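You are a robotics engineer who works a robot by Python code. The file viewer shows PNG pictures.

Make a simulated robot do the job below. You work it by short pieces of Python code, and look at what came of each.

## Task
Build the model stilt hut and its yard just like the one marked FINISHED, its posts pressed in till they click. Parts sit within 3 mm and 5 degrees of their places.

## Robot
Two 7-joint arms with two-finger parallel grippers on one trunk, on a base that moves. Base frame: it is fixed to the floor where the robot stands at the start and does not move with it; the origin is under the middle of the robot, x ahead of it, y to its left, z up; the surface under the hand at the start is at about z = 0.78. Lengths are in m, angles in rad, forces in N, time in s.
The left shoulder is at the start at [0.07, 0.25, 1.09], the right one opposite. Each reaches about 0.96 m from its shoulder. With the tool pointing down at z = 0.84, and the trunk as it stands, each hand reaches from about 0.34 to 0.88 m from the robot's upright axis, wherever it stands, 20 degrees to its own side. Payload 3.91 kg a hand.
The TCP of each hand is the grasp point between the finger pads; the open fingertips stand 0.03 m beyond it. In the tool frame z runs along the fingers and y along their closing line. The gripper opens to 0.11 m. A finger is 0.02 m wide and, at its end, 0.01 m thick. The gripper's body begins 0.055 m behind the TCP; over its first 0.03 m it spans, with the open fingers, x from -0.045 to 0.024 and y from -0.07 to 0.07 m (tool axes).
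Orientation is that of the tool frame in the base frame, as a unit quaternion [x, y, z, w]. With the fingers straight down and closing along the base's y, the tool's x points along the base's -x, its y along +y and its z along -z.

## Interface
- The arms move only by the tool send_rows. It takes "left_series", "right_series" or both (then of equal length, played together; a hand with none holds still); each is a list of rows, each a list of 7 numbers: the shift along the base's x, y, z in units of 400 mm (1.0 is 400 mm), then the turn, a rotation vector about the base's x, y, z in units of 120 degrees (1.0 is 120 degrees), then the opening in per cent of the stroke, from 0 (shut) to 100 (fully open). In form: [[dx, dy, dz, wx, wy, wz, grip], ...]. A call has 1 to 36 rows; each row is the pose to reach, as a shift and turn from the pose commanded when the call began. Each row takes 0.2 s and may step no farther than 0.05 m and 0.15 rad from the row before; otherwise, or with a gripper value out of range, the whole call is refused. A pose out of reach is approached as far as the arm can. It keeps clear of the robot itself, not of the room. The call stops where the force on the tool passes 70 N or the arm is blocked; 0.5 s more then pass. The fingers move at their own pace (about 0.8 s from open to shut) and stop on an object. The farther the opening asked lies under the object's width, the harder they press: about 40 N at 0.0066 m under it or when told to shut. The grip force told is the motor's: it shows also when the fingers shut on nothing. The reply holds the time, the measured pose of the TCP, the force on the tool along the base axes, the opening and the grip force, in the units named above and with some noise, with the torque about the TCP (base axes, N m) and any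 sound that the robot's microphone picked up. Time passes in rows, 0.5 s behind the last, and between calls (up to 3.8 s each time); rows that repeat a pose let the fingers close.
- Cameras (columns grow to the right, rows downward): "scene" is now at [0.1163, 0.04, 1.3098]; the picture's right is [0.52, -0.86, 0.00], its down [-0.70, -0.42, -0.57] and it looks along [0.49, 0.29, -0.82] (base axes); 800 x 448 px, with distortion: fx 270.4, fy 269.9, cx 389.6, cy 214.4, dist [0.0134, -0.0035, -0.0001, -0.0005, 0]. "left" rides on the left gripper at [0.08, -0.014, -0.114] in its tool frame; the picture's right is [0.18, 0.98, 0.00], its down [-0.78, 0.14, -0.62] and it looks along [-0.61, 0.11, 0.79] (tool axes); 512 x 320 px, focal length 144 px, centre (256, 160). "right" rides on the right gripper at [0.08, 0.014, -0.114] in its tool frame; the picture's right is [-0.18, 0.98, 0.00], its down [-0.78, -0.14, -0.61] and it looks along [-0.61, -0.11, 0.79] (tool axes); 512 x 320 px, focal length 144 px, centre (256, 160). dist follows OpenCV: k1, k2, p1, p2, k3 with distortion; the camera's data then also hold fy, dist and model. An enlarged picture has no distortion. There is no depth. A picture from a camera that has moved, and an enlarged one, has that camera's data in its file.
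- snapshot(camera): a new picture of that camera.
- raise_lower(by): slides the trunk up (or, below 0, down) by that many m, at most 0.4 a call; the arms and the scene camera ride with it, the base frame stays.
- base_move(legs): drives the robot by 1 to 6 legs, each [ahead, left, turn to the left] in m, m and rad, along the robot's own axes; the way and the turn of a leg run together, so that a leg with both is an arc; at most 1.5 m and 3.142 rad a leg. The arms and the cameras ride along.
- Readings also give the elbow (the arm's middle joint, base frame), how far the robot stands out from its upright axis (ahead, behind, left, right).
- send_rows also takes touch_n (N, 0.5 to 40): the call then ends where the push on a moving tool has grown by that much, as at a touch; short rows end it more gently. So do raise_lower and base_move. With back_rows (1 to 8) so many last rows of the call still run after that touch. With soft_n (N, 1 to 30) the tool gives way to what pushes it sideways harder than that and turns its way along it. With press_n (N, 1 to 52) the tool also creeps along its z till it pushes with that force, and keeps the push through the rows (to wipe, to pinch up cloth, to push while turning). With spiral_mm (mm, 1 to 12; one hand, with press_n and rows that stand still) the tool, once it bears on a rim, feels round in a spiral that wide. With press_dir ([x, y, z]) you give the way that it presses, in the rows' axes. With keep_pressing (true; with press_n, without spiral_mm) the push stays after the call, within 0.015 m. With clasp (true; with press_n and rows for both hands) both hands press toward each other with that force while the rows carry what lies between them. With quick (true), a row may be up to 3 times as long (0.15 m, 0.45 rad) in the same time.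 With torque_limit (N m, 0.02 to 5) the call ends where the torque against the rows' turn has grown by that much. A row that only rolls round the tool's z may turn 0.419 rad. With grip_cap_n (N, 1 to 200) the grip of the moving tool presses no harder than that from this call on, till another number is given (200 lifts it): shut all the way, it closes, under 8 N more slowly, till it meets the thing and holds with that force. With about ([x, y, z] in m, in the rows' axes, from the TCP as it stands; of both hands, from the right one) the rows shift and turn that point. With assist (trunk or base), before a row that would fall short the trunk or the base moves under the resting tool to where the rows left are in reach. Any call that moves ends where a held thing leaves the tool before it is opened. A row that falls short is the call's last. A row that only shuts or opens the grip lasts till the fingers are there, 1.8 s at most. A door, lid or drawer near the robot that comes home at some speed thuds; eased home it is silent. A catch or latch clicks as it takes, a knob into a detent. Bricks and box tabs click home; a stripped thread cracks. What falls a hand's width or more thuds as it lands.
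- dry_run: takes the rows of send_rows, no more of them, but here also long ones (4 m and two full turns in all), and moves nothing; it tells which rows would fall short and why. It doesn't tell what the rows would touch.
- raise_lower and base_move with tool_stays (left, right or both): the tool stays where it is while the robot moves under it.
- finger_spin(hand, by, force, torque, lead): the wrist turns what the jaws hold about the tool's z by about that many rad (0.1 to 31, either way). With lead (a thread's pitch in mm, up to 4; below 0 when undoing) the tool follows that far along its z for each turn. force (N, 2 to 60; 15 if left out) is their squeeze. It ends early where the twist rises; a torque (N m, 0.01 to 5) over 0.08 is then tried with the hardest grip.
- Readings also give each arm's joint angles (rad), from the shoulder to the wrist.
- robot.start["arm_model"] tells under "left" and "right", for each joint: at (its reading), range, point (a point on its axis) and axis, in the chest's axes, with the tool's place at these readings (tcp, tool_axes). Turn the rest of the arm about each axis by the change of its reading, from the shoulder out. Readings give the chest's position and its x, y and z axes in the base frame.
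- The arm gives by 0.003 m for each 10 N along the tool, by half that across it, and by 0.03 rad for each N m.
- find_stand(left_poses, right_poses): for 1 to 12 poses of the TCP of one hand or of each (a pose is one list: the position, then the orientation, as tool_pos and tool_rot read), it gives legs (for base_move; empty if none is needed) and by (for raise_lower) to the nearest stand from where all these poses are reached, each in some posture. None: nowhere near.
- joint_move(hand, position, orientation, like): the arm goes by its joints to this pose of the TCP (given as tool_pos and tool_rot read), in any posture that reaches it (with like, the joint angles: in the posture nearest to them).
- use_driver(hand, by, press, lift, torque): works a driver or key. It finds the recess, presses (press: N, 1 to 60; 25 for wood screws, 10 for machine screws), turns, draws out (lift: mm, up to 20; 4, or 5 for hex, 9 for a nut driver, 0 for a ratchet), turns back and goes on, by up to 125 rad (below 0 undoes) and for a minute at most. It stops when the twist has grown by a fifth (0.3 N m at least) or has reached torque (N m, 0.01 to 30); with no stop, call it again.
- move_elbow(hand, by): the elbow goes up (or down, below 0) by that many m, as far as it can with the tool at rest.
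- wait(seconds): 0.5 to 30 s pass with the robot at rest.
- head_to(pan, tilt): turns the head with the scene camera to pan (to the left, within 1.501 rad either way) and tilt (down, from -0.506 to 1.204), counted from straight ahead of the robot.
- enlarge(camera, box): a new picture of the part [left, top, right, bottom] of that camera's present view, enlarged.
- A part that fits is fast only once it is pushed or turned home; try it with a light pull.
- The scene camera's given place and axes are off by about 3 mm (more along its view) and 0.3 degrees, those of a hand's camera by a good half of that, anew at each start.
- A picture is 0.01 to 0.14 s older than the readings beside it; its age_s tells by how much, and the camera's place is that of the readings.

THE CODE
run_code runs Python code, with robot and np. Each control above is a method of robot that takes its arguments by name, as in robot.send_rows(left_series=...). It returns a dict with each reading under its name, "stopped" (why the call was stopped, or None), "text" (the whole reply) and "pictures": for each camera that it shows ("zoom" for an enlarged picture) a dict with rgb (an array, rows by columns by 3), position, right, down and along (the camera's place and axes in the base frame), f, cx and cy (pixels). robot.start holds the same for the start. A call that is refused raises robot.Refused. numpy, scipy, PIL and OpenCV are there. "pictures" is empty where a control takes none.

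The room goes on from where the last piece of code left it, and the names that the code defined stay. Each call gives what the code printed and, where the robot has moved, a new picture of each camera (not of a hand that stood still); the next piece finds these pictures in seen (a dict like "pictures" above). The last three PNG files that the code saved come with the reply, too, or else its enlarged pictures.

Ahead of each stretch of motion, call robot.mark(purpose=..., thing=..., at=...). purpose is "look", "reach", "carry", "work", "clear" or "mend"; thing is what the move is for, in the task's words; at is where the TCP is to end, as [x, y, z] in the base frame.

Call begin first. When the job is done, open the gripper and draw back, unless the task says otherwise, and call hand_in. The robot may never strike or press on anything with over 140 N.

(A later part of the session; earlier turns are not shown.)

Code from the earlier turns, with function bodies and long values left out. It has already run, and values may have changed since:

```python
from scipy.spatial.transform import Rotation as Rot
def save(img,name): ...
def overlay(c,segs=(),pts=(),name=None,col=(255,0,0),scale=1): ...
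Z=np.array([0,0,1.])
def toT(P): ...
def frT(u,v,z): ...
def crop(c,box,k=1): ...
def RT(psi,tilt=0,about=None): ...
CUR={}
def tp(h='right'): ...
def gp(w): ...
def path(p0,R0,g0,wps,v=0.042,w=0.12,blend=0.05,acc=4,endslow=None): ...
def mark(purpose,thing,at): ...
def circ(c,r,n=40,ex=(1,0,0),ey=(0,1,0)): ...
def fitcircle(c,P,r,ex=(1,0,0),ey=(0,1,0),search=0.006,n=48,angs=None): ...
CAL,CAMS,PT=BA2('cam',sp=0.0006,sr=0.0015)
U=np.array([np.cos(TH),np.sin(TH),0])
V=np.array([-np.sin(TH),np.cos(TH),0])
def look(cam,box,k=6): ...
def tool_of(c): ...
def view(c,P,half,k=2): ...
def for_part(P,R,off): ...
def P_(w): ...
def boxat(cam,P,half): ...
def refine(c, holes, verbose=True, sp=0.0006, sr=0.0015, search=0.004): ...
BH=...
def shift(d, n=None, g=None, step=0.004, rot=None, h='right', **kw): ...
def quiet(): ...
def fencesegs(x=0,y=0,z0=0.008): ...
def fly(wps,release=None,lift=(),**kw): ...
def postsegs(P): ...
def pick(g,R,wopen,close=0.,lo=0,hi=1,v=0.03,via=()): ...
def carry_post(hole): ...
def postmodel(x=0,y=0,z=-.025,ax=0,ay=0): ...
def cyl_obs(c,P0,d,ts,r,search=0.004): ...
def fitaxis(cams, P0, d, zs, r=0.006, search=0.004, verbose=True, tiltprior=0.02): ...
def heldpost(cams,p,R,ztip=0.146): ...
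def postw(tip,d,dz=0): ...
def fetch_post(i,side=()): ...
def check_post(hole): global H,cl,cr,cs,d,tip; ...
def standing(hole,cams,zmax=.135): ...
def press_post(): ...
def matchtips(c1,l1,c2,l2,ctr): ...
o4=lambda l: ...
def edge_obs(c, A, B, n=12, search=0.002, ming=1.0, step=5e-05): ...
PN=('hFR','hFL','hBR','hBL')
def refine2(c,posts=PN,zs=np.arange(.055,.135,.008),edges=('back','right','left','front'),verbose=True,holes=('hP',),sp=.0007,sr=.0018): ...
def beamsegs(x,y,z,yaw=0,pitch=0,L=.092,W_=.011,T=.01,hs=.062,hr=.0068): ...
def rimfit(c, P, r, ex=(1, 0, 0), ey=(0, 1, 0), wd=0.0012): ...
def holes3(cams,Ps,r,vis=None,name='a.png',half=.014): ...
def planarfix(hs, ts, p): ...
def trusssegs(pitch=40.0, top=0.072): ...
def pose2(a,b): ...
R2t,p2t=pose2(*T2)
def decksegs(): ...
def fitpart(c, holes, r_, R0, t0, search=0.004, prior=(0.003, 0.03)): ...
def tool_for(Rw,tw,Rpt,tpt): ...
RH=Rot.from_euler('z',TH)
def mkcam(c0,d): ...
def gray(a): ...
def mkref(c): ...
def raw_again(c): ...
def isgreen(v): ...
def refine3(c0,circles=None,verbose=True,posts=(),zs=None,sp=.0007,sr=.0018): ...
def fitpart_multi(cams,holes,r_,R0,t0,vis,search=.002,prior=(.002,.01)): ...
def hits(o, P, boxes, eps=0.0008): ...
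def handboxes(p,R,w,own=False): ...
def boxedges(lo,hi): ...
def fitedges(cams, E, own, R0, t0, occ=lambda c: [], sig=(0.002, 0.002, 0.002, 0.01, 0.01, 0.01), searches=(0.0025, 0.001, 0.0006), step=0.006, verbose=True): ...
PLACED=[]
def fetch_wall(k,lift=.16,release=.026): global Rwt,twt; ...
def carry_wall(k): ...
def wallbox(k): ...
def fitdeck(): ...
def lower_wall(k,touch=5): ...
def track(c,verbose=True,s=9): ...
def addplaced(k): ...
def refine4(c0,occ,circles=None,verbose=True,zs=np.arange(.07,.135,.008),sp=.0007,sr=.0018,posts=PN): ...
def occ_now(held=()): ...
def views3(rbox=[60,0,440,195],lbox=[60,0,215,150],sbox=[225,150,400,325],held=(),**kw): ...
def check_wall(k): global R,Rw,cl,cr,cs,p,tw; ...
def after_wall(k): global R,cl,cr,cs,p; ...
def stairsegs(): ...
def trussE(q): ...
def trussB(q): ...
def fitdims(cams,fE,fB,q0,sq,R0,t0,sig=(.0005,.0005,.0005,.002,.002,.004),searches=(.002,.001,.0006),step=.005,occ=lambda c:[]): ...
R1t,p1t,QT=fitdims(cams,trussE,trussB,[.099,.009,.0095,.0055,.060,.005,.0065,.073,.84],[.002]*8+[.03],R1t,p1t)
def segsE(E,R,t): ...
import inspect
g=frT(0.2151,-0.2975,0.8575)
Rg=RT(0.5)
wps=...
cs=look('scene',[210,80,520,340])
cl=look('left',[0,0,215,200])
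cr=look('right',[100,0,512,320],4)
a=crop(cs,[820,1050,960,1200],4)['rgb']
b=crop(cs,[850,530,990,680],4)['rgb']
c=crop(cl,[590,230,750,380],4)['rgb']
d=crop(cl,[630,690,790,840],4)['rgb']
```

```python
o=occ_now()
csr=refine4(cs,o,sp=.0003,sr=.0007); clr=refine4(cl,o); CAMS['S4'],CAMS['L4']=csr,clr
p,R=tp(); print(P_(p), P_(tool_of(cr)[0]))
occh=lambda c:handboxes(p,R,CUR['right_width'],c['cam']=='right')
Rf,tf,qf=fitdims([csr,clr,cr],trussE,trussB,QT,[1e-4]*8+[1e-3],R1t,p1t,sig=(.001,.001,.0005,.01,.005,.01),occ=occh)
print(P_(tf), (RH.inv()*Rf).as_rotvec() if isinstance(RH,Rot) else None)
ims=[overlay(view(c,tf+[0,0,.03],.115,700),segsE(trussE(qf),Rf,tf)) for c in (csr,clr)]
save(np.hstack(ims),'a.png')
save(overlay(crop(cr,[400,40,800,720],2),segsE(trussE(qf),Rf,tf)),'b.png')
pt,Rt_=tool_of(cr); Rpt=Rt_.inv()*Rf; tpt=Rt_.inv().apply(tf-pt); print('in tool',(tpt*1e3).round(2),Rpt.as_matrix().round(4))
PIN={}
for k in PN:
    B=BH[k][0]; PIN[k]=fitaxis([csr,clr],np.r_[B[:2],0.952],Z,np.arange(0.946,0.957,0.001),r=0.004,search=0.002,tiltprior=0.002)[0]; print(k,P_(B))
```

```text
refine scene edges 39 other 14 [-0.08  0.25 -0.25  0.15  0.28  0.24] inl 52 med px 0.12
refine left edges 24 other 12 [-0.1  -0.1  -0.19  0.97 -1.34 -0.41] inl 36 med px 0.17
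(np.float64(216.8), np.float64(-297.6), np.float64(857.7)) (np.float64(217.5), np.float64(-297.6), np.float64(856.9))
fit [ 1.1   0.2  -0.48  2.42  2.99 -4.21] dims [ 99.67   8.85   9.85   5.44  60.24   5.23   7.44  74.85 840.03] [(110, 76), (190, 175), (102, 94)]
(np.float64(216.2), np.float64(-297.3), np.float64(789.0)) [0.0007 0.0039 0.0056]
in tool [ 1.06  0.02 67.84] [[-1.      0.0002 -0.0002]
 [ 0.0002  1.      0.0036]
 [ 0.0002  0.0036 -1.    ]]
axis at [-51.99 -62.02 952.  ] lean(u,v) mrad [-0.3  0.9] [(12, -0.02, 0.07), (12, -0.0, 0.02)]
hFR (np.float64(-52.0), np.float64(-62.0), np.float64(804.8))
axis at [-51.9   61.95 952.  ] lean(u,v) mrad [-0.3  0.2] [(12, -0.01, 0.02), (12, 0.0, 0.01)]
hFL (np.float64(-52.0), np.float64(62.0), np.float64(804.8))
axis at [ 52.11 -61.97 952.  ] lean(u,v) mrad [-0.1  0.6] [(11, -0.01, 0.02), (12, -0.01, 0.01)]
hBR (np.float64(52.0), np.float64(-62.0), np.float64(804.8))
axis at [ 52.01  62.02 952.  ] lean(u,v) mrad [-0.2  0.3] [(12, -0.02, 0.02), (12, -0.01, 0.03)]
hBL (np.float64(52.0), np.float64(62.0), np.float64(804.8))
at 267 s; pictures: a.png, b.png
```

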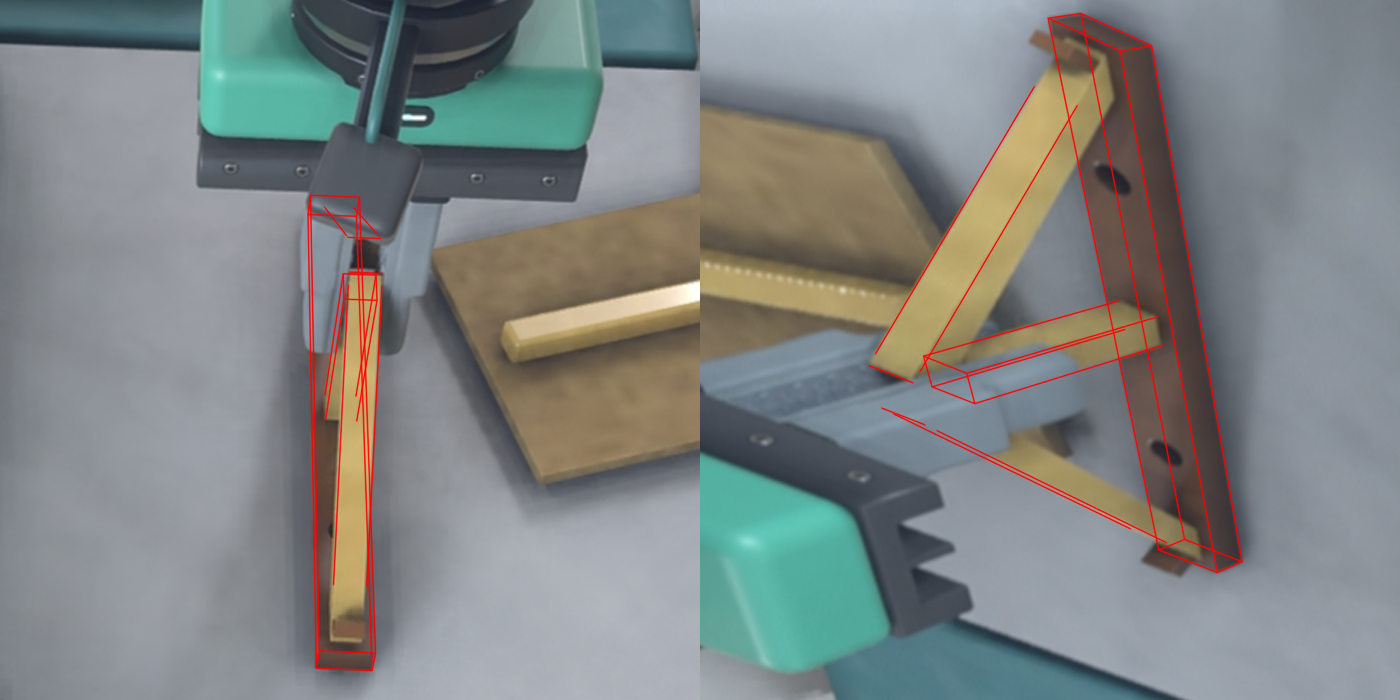

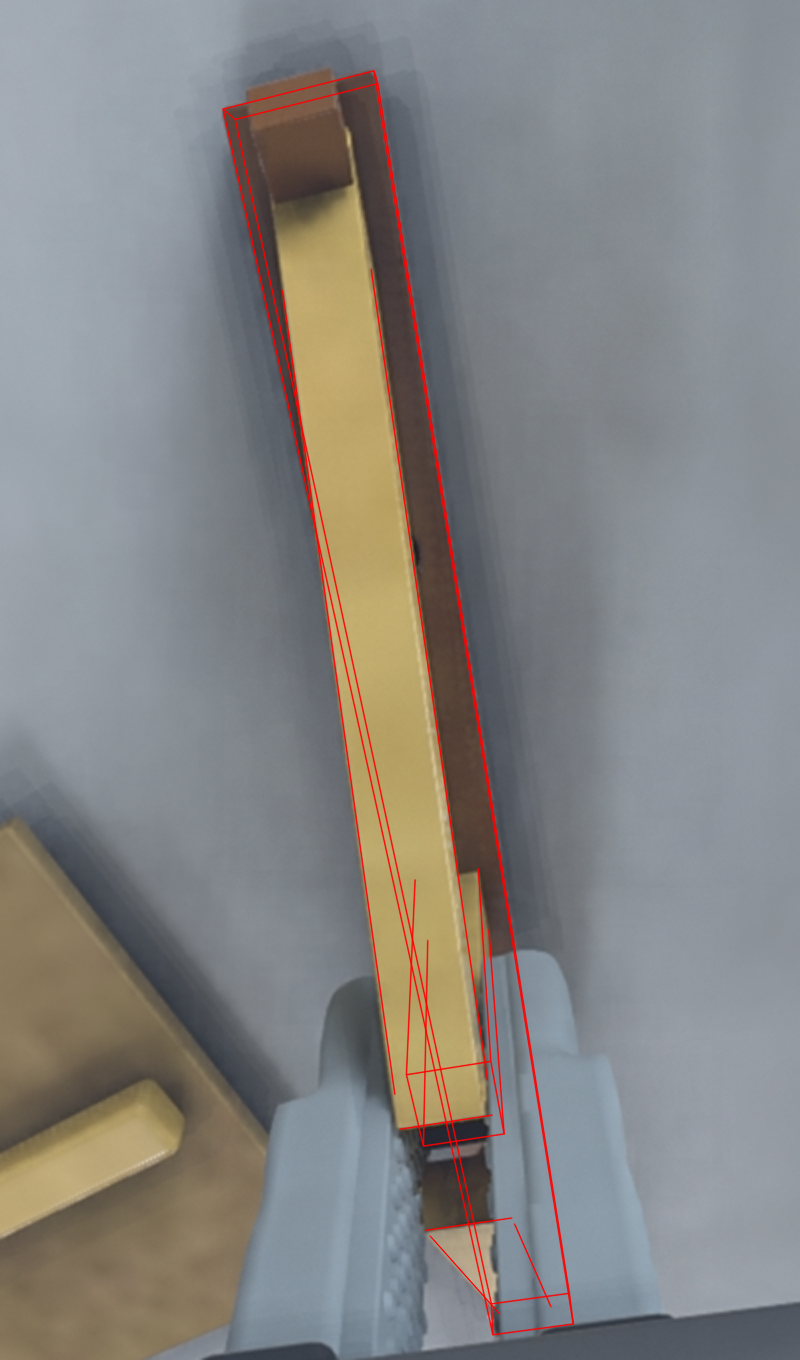

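```python
TRp,TRt=Rpt,tpt
Rw=RH if isinstance(RH,Rot) else Rot.from_matrix(RH)
ph,Rh=tool_for(Rw,frT(0,0.062,0.978),TRp,TRt); print(P_(ph))
p0,R0=tp()
mark('carry','roof truss',ph)
r=fly([(p0+[0,0,0.10],R0,0,0.06),(frT(0.03,-0.19,1.075),Rh,0,0.10),(ph+[0,0,0.025],Rh,0,0.03),(ph,Rh,0)],endslow=4)
HELD=[(lo,hi,TRp*Rb,TRt+TRp.apply(tb)) for lo,hi,Rb,tb in trussB(qf)]
cr,cl,cs=views3(rbox=[100,0,400,195],lbox=[40,0,215,170],sbox=[200,130,400,325],held=HELD)
save(cr['rgb'],'a.png'); save(cl['rgb'],'b.png'); save(cs['rgb'],'c.png')
```

```text
(np.float64(1.1), np.float64(61.7), np.float64(1045.8))
17 rows: every row is in reach
t 270.3 stopped None | T [   0.4   63.5 1045.6] psi 0.38 zdir [-0.002   0.0002 -1.    ] | F [0.4, -0.3, -0.7] M [-0.02, 0.02, 0.0] w 0.0093 gf 40.1
   q [1.532, -0.016, -1.468, 1.48, 1.518, -1.665, 1.836] elbow [  77. -301. 1205.] ["right joints allow a turn about the tool's z of: [1.222, -4.712]"]
refine right edges 58 other 5 [-0.61 -0.16  0.18 -0.06 -2.13 -0.36] inl 62 med px 0.14
refine left edges 24 other 8 [-0.03 -0.09 -0.2   1.   -1.4  -0.68] inl 32 med px 0.21
refine scene edges 39 other 14 [-0.1   0.31 -0.3   0.17  0.35  0.16] inl 53 med px 0.14
at 270 s; pictures: scene, right, a.png, b.png, c.png
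```

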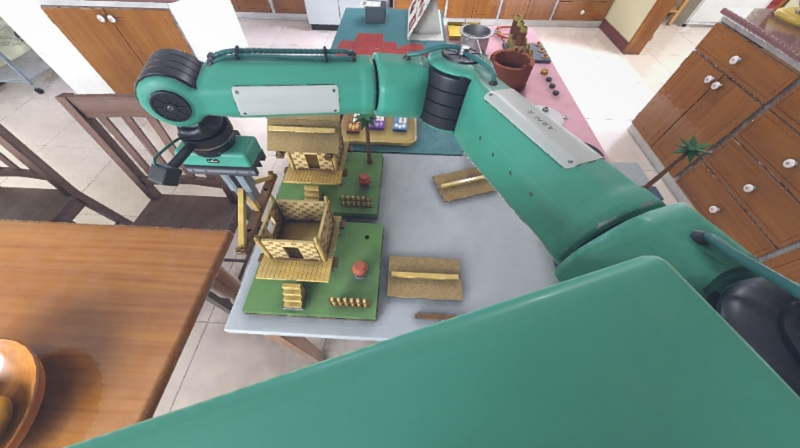

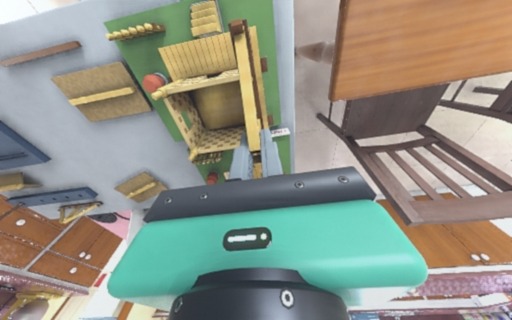

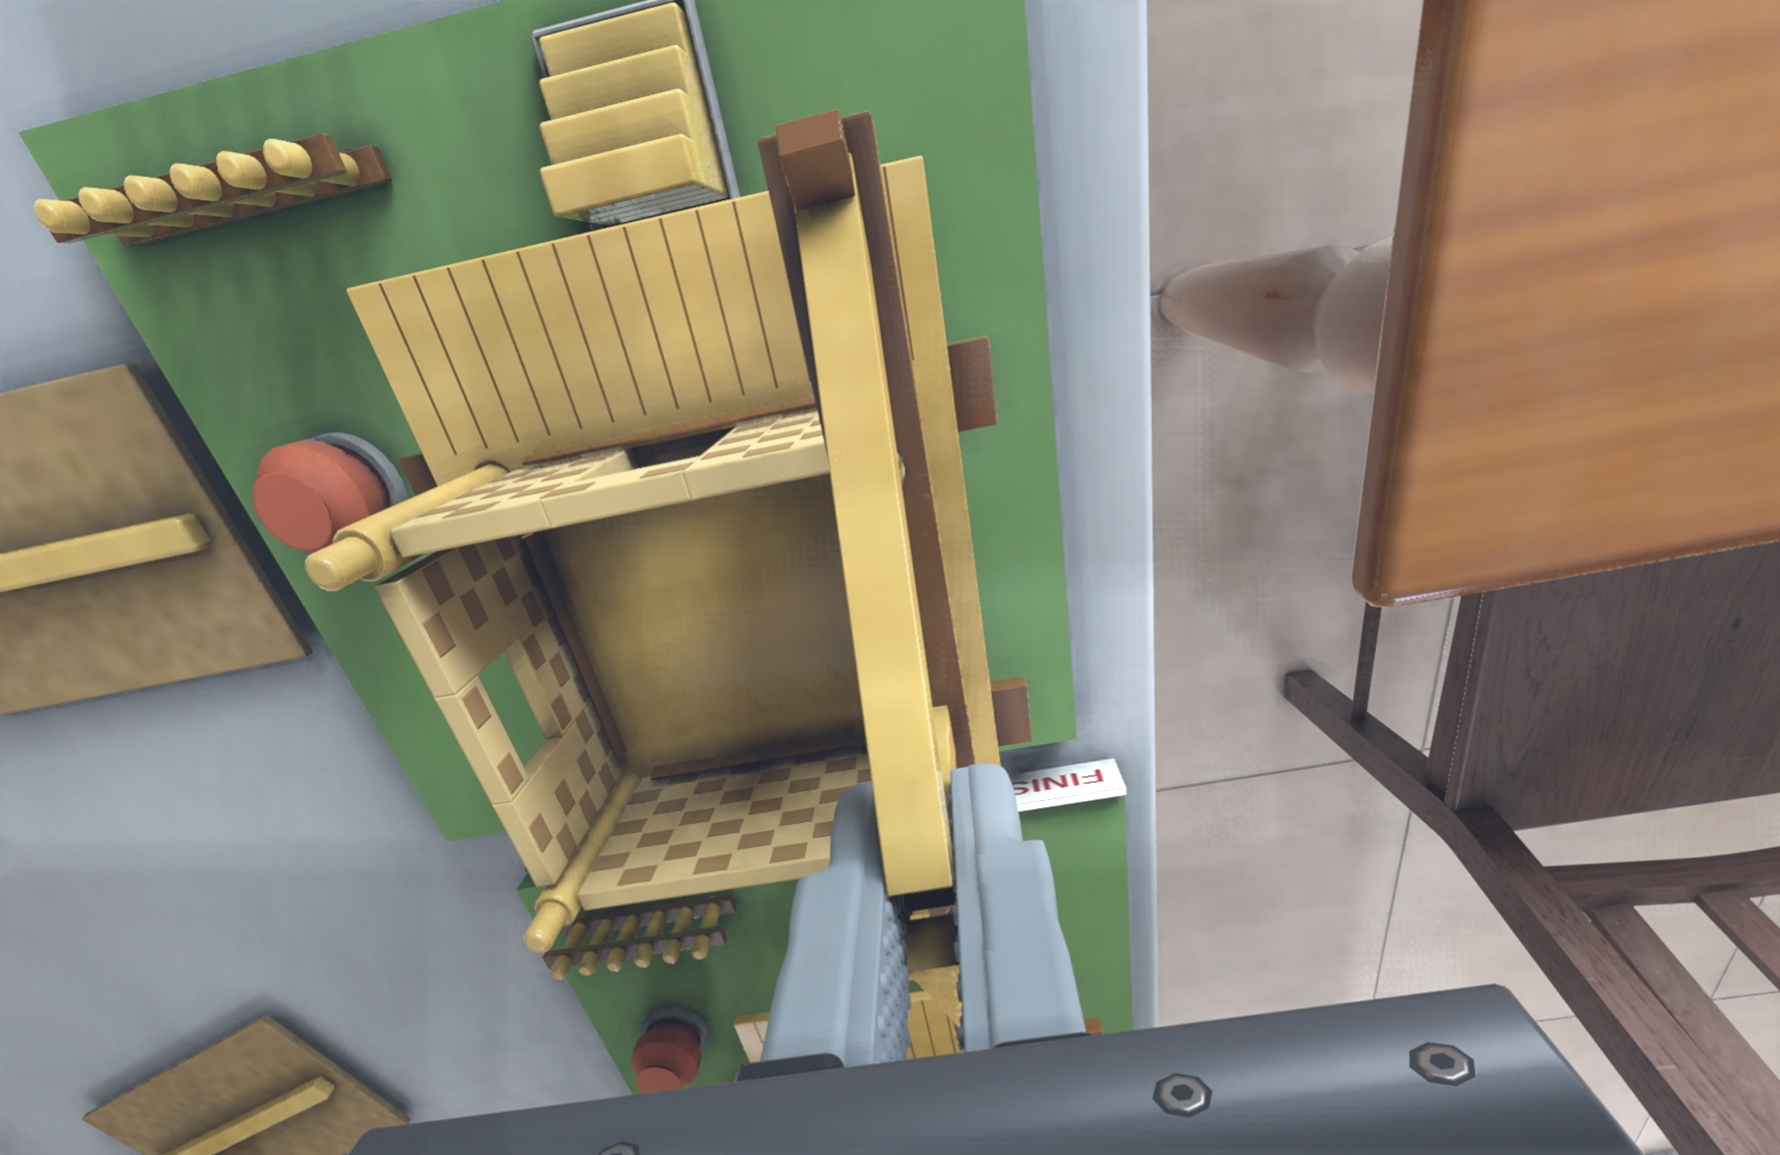

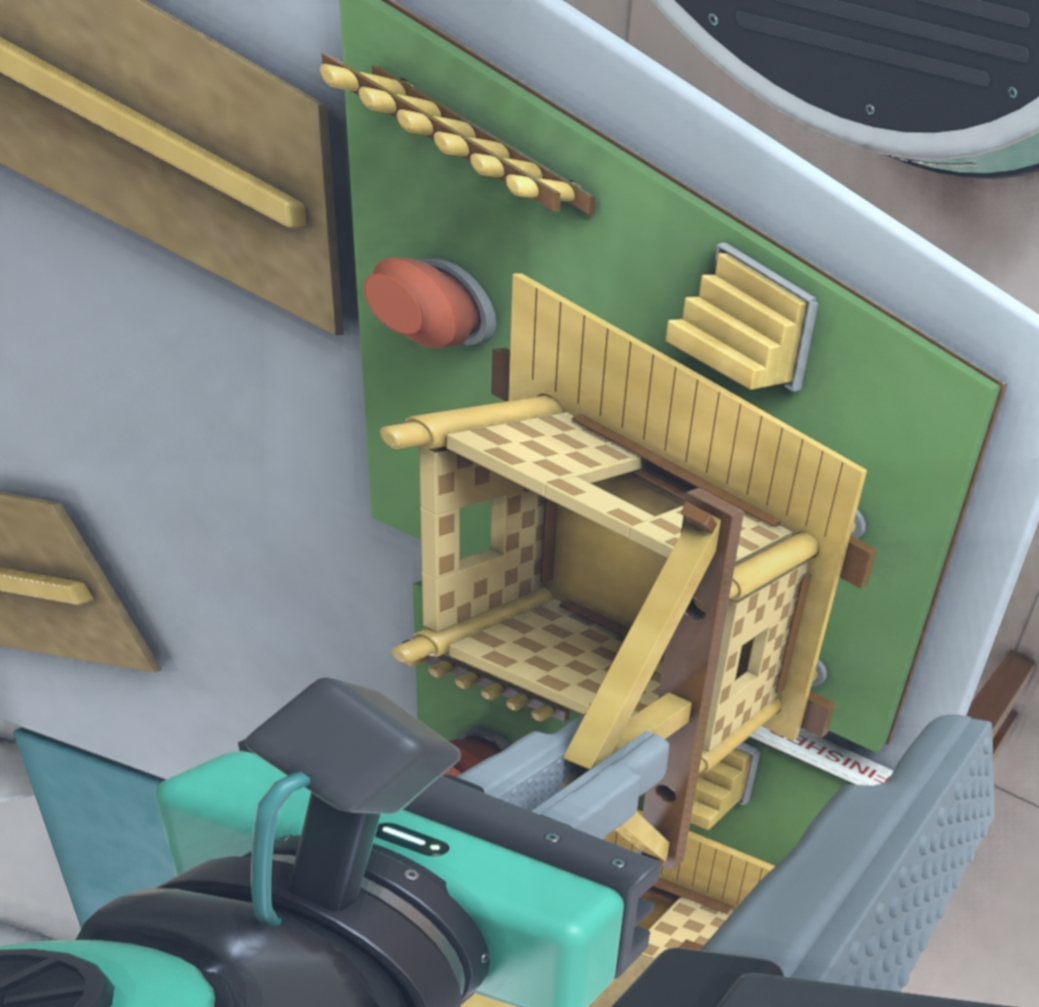

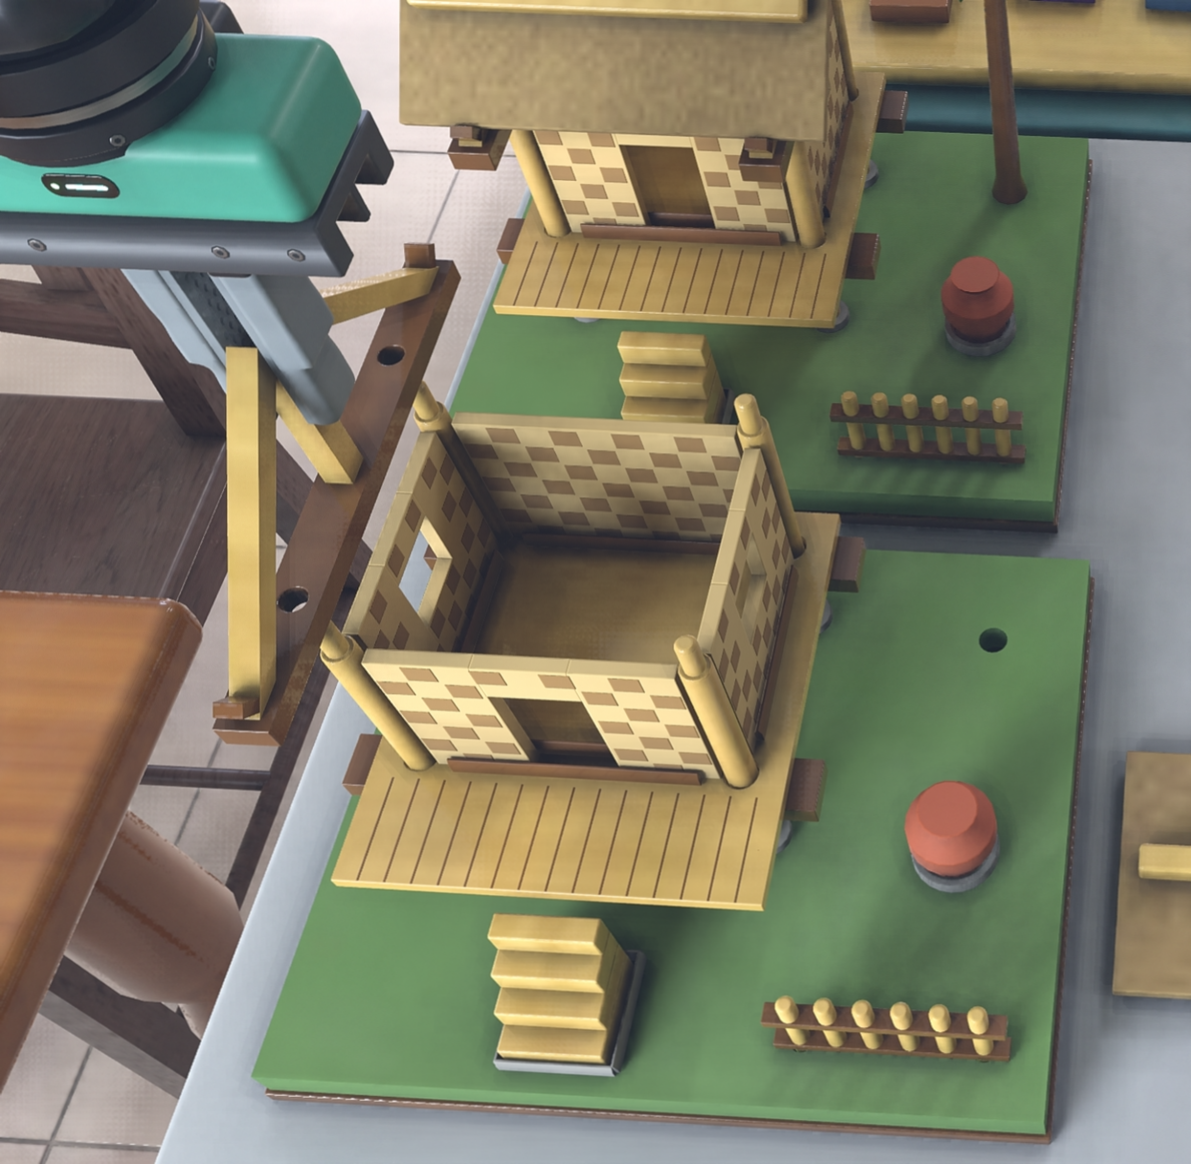

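```python
def trussfit(cr,cl,cs,Rp,tp_,vv,extra=lambda c:[]):
    p,R=tp(); pt,Rt_=tool_of(cr)
    occh=lambda c:handboxes(p,R,CUR['right_width'],c['cam']=='right')+extra(c)
    Rf,tf,q=fitdims([cs,cl,cr],trussE,trussB,qf,[1e-4]*8+[1e-3],Rt_*Rp,pt+Rt_.apply(tp_),sig=(.0007,.0007,.0007,.005,.005,.005),occ=occh)
    print('truss',(toT(tf)*1e3).round(2),'rot mrad',((Rw.inv()*Rf).as_rotvec()*1e3).round(1))
    hs=[tf+Rf.apply([s*.052,0,0]) for s in(-1,1)]
    for h in hs:
        for c in(cs,cl):
            f=fitcircle(c,h,.0048,search=.0015)
            print('  hole',(toT(h)*1e3).round(2),c['cam'],None if f is None else ((toT(f[0])*1e3).round(2),round(f[1]*1e3,2),round(f[2]*1e3,2)))
    hb=[tf+Rf.apply([s*.052,0,-.01]) for s in(-1,1)]
    e,yaw=planarfix(hb,[(-.052,vv),(.052,vv)],p)
    ims=[overlay(view(c,tf+[0,0,.02],.115,700),segsE(trussE(q),Rf,tf)+[circ(h,.0048) for h in hs]) for c in (cs,cl)]
    save(np.hstack(ims),'a.png')
    return Rf,tf,e,yaw
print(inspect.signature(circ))
Rf,tf,e,yaw=trussfit(cr,cl,cs,TRp,TRt,0.062)
```

```text
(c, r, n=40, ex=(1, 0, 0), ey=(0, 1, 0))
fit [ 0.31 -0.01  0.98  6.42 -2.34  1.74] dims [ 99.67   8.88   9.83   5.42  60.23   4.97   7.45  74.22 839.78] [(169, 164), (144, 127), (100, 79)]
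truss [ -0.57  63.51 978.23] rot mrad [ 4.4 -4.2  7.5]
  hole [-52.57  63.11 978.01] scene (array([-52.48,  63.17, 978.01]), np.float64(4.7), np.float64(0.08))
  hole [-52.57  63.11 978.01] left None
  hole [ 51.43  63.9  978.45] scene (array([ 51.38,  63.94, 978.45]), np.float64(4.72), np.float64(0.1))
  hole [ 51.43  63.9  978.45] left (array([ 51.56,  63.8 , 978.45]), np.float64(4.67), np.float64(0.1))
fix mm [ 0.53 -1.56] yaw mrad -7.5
at 270 s; pictures: a.png
```

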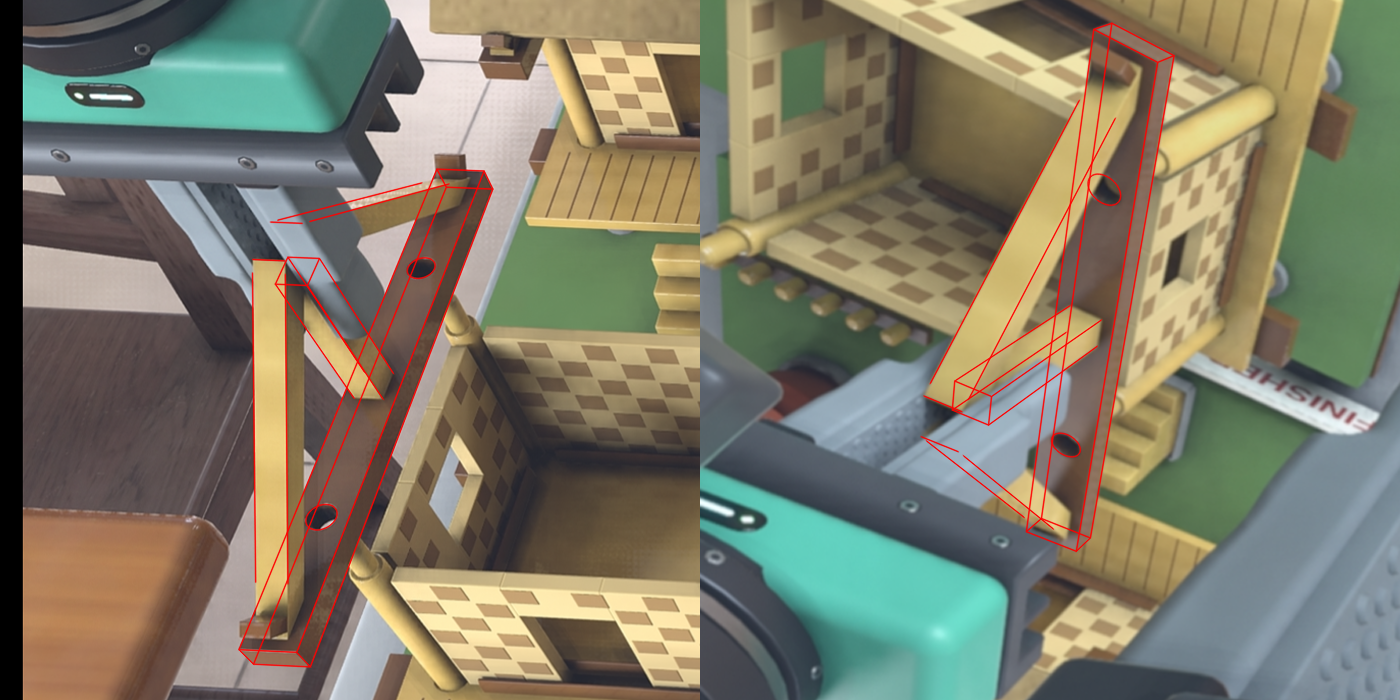

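```python
p,R=tp()
mark('carry','roof truss',p+e[0]*U+e[1]*V-0.0247*Z)
r=shift([[e[0],e[1],-0.004],[e[0],e[1],-0.028]],step=0.004,rot=yaw*Z,touch_n=6)
cr,cl,cs=views3(rbox=[100,0,400,195],lbox=[40,0,215,170],sbox=[200,130,400,325],held=HELD)
Rf,tf,e,yaw=trussfit(cr,cl,cs,TRp,TRt,0.062)
```

```text
t 272.6 stopped stopped in row 8 (right hand): the force on the tool changed by as much as was asked; the commanded pose now lies on the row's line, as far along as the tool got | T [   2.4   60.3 1022.2] psi -0.2 zdir [-0.002   0.0002 -1.    ] | F [0.5, 1.0, 1.0] M [-0.03, 0.04, 0.01] w 0.0093 gf 39.8
   q [1.499, -0.009, -1.489, 1.485, 1.489, -1.644, 1.841] elbow [  76. -302. 1188.] ["right joints allow a turn about the tool's z of: [1.222, -4.712]", "stopped in row 8 (right hand): the force on the tool changed by as much as was asked; the commanded pose now lies on the row's line, as far along as the tool got"]
refine right edges 49 other 4 [-0.69 -0.06  0.26 -0.39 -0.32  0.2 ] inl 51 med px 0.11
refine left edges 24 other 7 [-0.02  0.1  -0.11  0.76 -1.43 -0.66] inl 30 med px 0.24
refine scene edges 39 other 12 [-0.08  0.38 -0.32  0.2   0.27  0.3 ] inl 51 med px 0.16
fit [ 0.12 -0.01  0.81  4.67 -1.26  1.66] dims [ 99.69   8.86   9.84   5.45  60.25   5.03   7.48  74.26 840.13] [(165, 161), (142, 129), (104, 79)]
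truss [  0.04  61.34 955.02] rot mrad [ 1.1 -0.7 -1. ]
  hole [-51.96  61.39 954.98] scene None
  hole [-51.96  61.39 954.98] left None
  hole [ 52.04  61.29 955.06] scene None
  hole [ 52.04  61.29 955.06] left None
fix mm [-0.05  0.65] yaw mrad 1.0
at 273 s; pictures: scene, right, a.png
```

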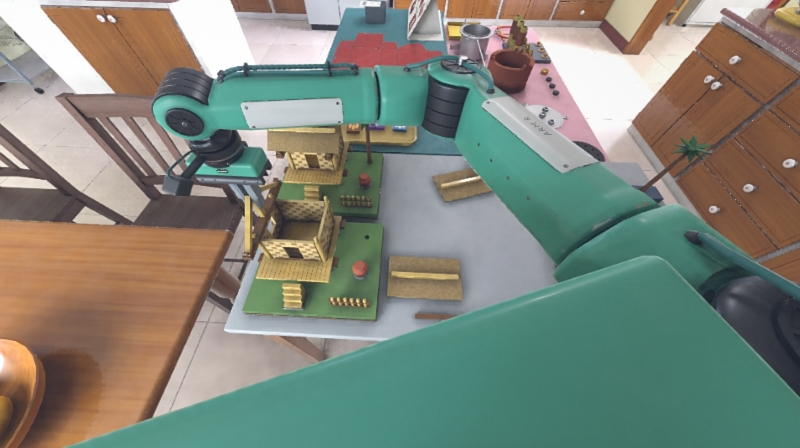

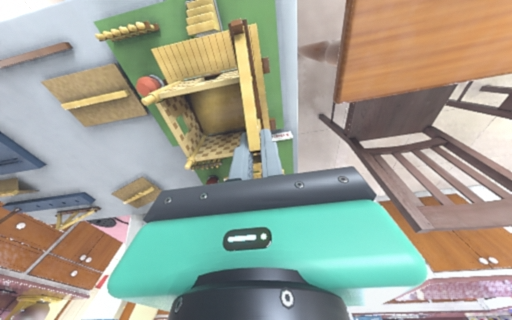

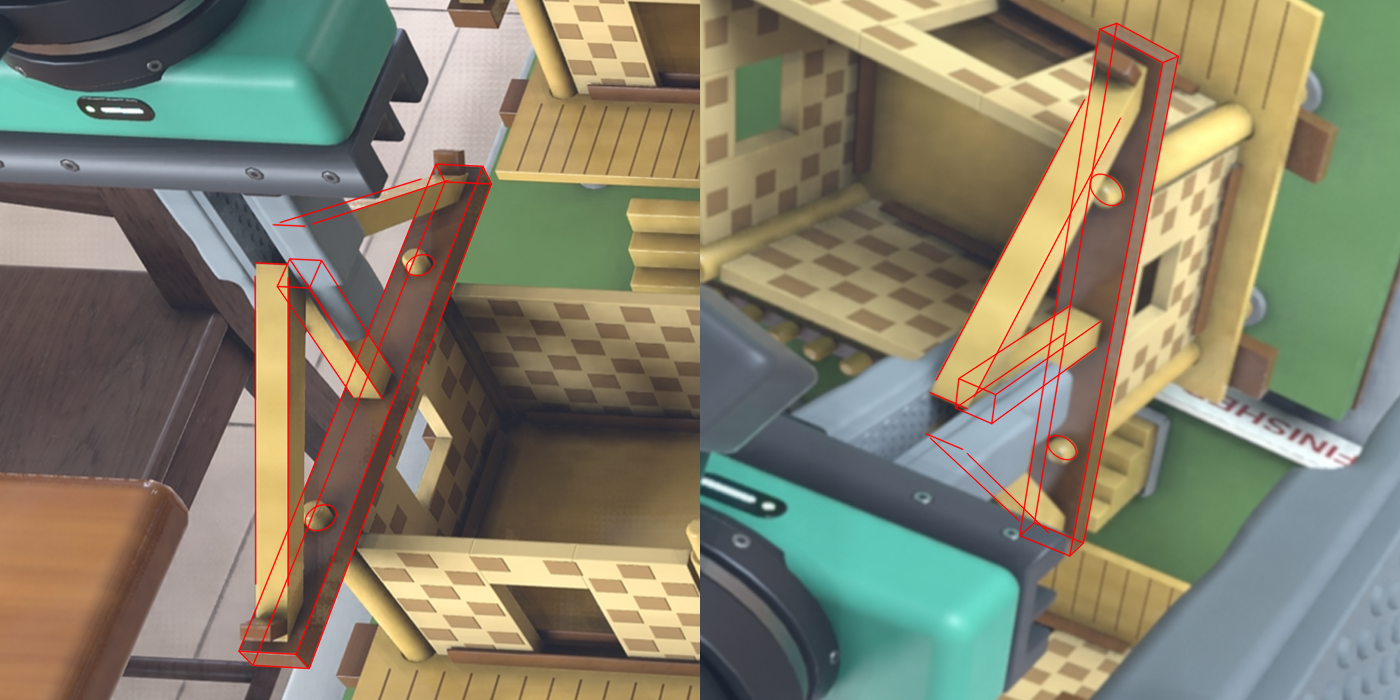

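```python
TRL=(Rf,tf)
print({k:(P_(c['position']),c['rgb'].shape) for k,c in CAMS.items()})
ims=[]
for k in ['S4','L4']:
    c=CAMS[k]
    segs=[]
    for vv in(-.062,.062): segs+=segsE(trussE(qf),Rw,frT(.280,.020+vv,.955))
    ims.append(overlay(view(c,frT(.2,.02,.96),.11,800),segs))
save(np.hstack(ims),'a.png')
```

```text
{'S0': ((np.float64(-302.9), np.float64(-671.2), np.float64(1303.2)), (2388, 3214, 3)), 'L0': ((np.float64(-43.8), np.float64(-361.4), np.float64(1247.0)), (1119, 2336, 3)), 'R0': ((np.float64(74.3), np.float64(-661.9), np.float64(1142.6)), (1019, 2395, 3)), 'R1': ((np.float64(-74.0), np.float64(-788.9), np.float64(1014.0)), (840, 1848, 3)), 'S2': ((np.float64(-303.3), np.float64(-671.8), np.float64(1423.2)), (2118, 2680, 3)), 'R2': ((np.float64(-73.8), np.float64(-788.0), np.float64(1076.7)), (1069, 2097, 3)), 'L2': ((np.float64(-42.8), np.float64(-361.1), np.float64(1365.9)), (995, 2545, 3)), 'S3': ((np.float64(-315.0), np.float64(-223.9), np.float64(1423.2)), (1580, 2350, 3)), 'R3': ((np.float64(-89.3), np.float64(-152.3), np.float64(1078.2)), (995, 2236, 3)), 'L3': ((np.float64(-281.6), np.float64(229.9), np.float64(1367.0)), (1185, 1393, 3)), 'S4raw': ((np.float64(-314.2), np.float64(-225.1), np.float64(1427.1)), (1550, 1846, 3)), 'L4raw': ((np.float64(-281.0), np.float64(229.2), np.float64(1367.0)), (1185, 1275, 3)), 'R4raw': ((np.float64(138.2), np.float64(-285.2), np.float64(970.7)), (1280, 1648, 3)), 'S4': ((np.float64(-314.3), np.float64(-224.9), np.float64(1426.9)), (1550, 1846, 3)), 'L4': ((np.float64(-281.1), np.float64(229.1), np.float64(1366.8)), (1185, 1275, 3))}
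at 273 s; pictures: a.png
```

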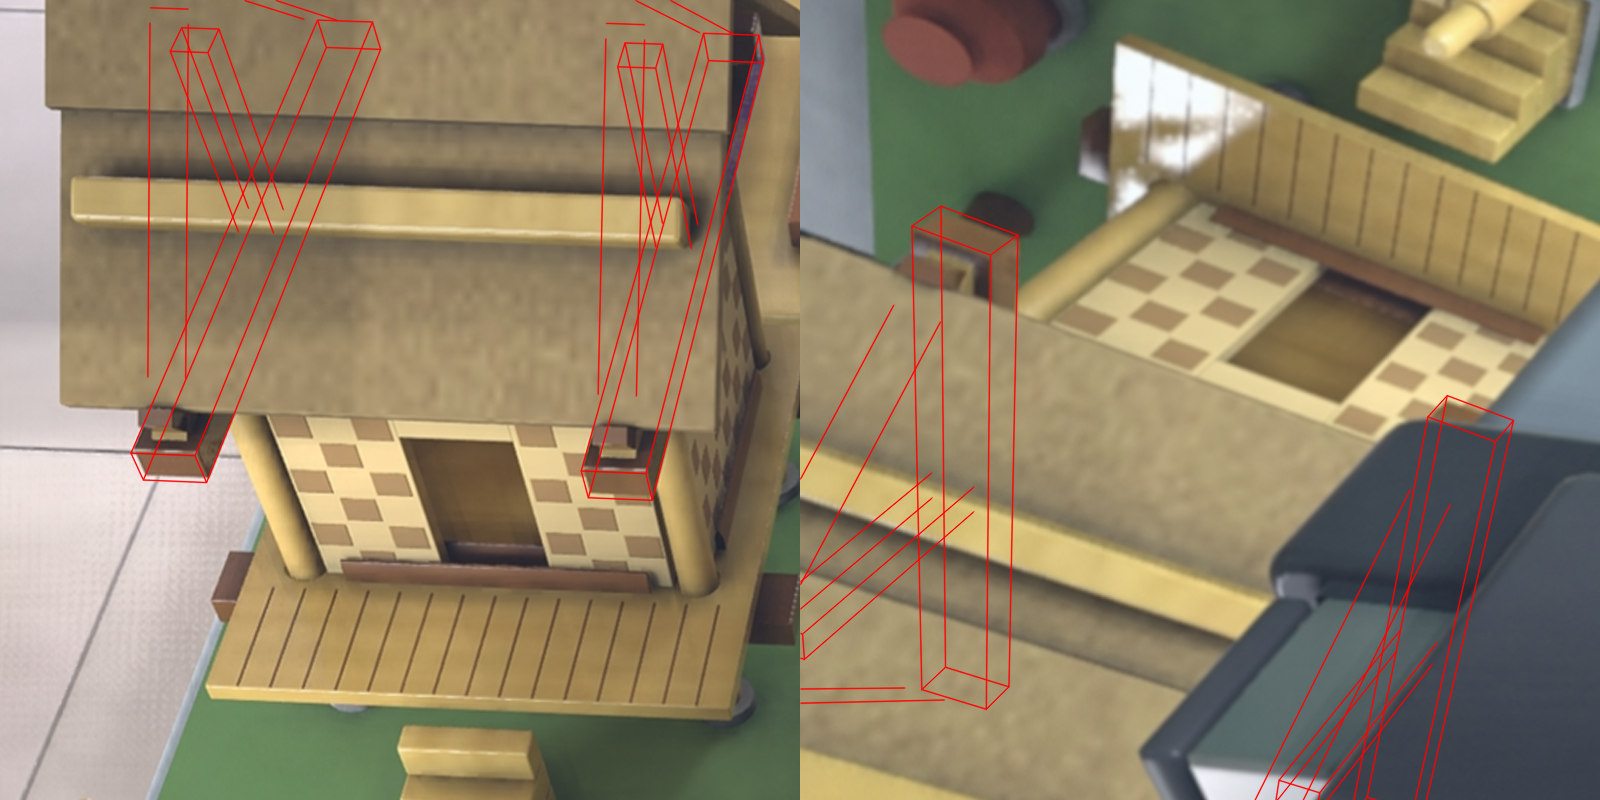

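```python
c=refine4(look('right',[0,0,300,235]),occ_now(HELD)); CAMS['R5']=c; save(c['rgb'],'a.png')
c2=refine4(look('scene',[225,150,560,335]),occ_now(HELD),sp=.0003,sr=.0007); CAMS['S5']=c2
g=frT(0.3235,-0.7625,0.8575); print(P_(p2t),(Rw.inv()*R2t).as_euler('ZYX',degrees=True))
```

```text
refine right edges 51 other 4 [-0.67 -0.06  0.29 -0.37 -0.31  0.21] inl 53 med px 0.12
refine scene edges 39 other 12 [-0.12  0.29 -0.19  0.14  0.22  0.45] inl 51 med px 0.16
(np.float64(323.0), np.float64(-763.1), np.float64(789.9)) [89.962  0.     0.   ]
at 273 s; pictures: a.png
```

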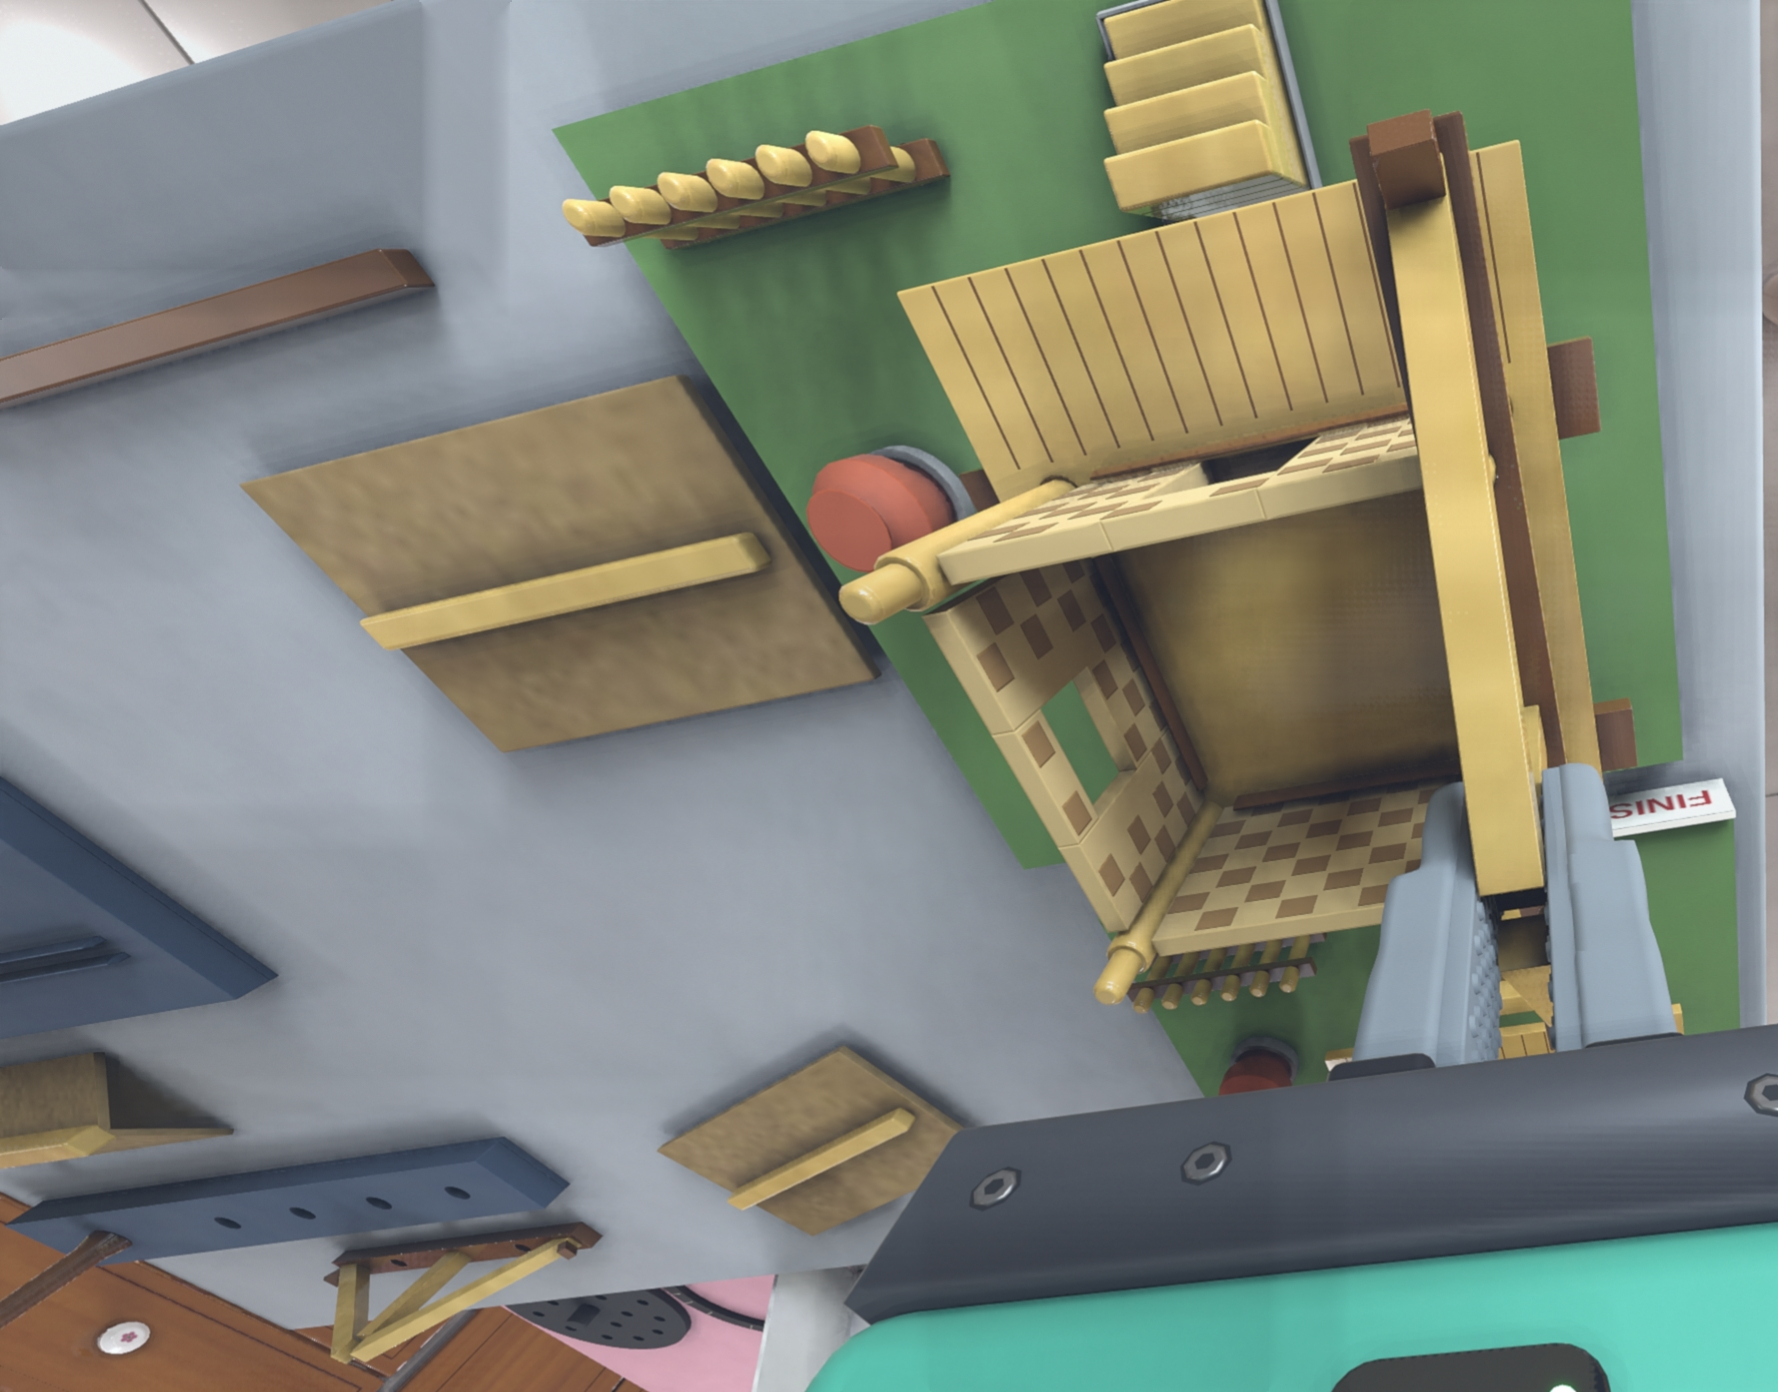

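```python
p0,R0=tp()
g=frT(0.3232,-0.7628,0.8575); Rg=RT(90)
mark('reach','roof truss',g)
wps=[(frT(0.002,0.060,1.105),RT(0),gp(0.036),0.035),(frT(0.10,-0.30,1.07),RT(35),gp(0.036),0.15),(frT(0.3232,-0.7628,0.97),Rg,gp(0.036),0.06),(g,Rg,gp(0.036))]
ps=path(p0+[0,0,0.035],R0,gp(0.034),wps,acc=3,endslow=4); print([tuple(round(float(x)) for x in P_(p[0])) for p in ps])
r=fly(wps,release=0.034,lift=(0.012,0.035),post=[(g,Rg,0)],endslow=4)
```

```text
[(2, 60, 1071), (4, 51, 1097), (15, 12, 1100), (26, -28, 1096), (37, -68, 1092), (48, -109, 1089), (59, -149, 1085), (70, -189, 1081), (82, -229, 1076), (95, -269, 1071), (109, -308, 1065), (124, -346, 1059), (141, -384, 1052), (158, -421, 1044), (176, -458, 1036), (194, -496, 1028), (212, -533, 1020), (230, -570, 1012), (248, -607, 1004), (266, -644, 996), (284, -681, 988), (302, -718, 980), (317, -750, 959), (323, -762, 920), (323, -763, 889), (323, -763, 868), (323, -763, 858)]
30 rows: every row is in reach
t 280.9 stopped None | T [ 323.2 -760.7  857.5] psi 89.91 zdir [-0.01   -0.0005 -0.9999] | F [-0.5, -0.1, -0.3] M [-0.01, 0.05, -0.02] w 0.0093 gf 39.8
   q [1.147, 1.243, -1.435, 0.974, 1.611, -1.279, -1.504] elbow [ -33. -763. 1157.] ["right joints allow a turn about the tool's z of: [4.363, -1.396]"]
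at 281 s; pictures: scene, right
```

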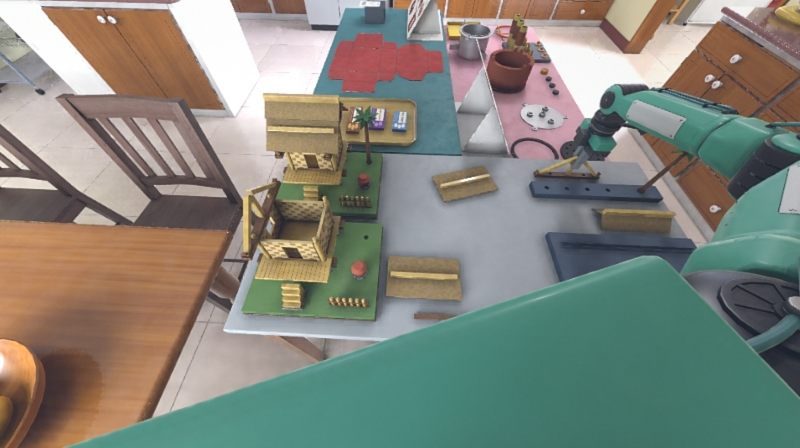

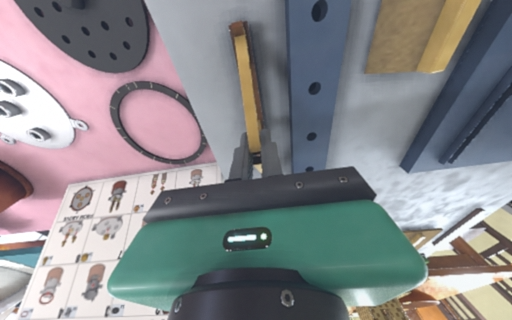

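```python
cr=look('right',[150,0,512,200]); CAMS['R6']=cr
cs=refine4(look('scene',[225,80,730,335]),occ_now(),sp=.0003,sr=.0007); CAMS['S6']=cs
p,R=tp(); pt,Rt_=tool_of(cr)
occh=lambda c:handboxes(p,R,CUR['right_width'],c['cam']=='right')
Rf,tf,q=fitdims([cs,cr],trussE,trussB,qf,[1e-4]*8+[1e-3],R2t,p2t,sig=(.001,.001,.0005,.01,.005,.01),occ=occh)
print(P_(tf))
Rpt=Rt_.inv()*Rf; tpt=Rt_.inv().apply(tf-pt); print('in tool',(tpt*1e3).round(2),Rpt.as_matrix().round(4))
save(overlay(cr,segsE(trussE(q),Rf,tf)),'a.png'); save(overlay(crop(cs,[1700,100,3000,1100]),segsE(trussE(q),Rf,tf)),'b.png')
```

```text
refine scene edges 39 other 13 [-0.19  0.23 -0.12 -0.02  0.18  0.51] inl 51 med px 0.11
fit [ 2.51  1.82  0.88 11.73  0.59 -0.24] dims [ 99.7    8.99   9.87   5.4   60.26   5.3    7.43  74.18 840.28] [(193, 180), (98, 94)]
(np.float64(321.2), np.float64(-760.6), np.float64(790.8))
in tool [-0.3   0.31 66.58] [[-1.     -0.0002 -0.0015]
 [-0.0002  1.     -0.0032]
 [ 0.0015 -0.0032 -1.    ]]
at 281 s; pictures: b.png
```

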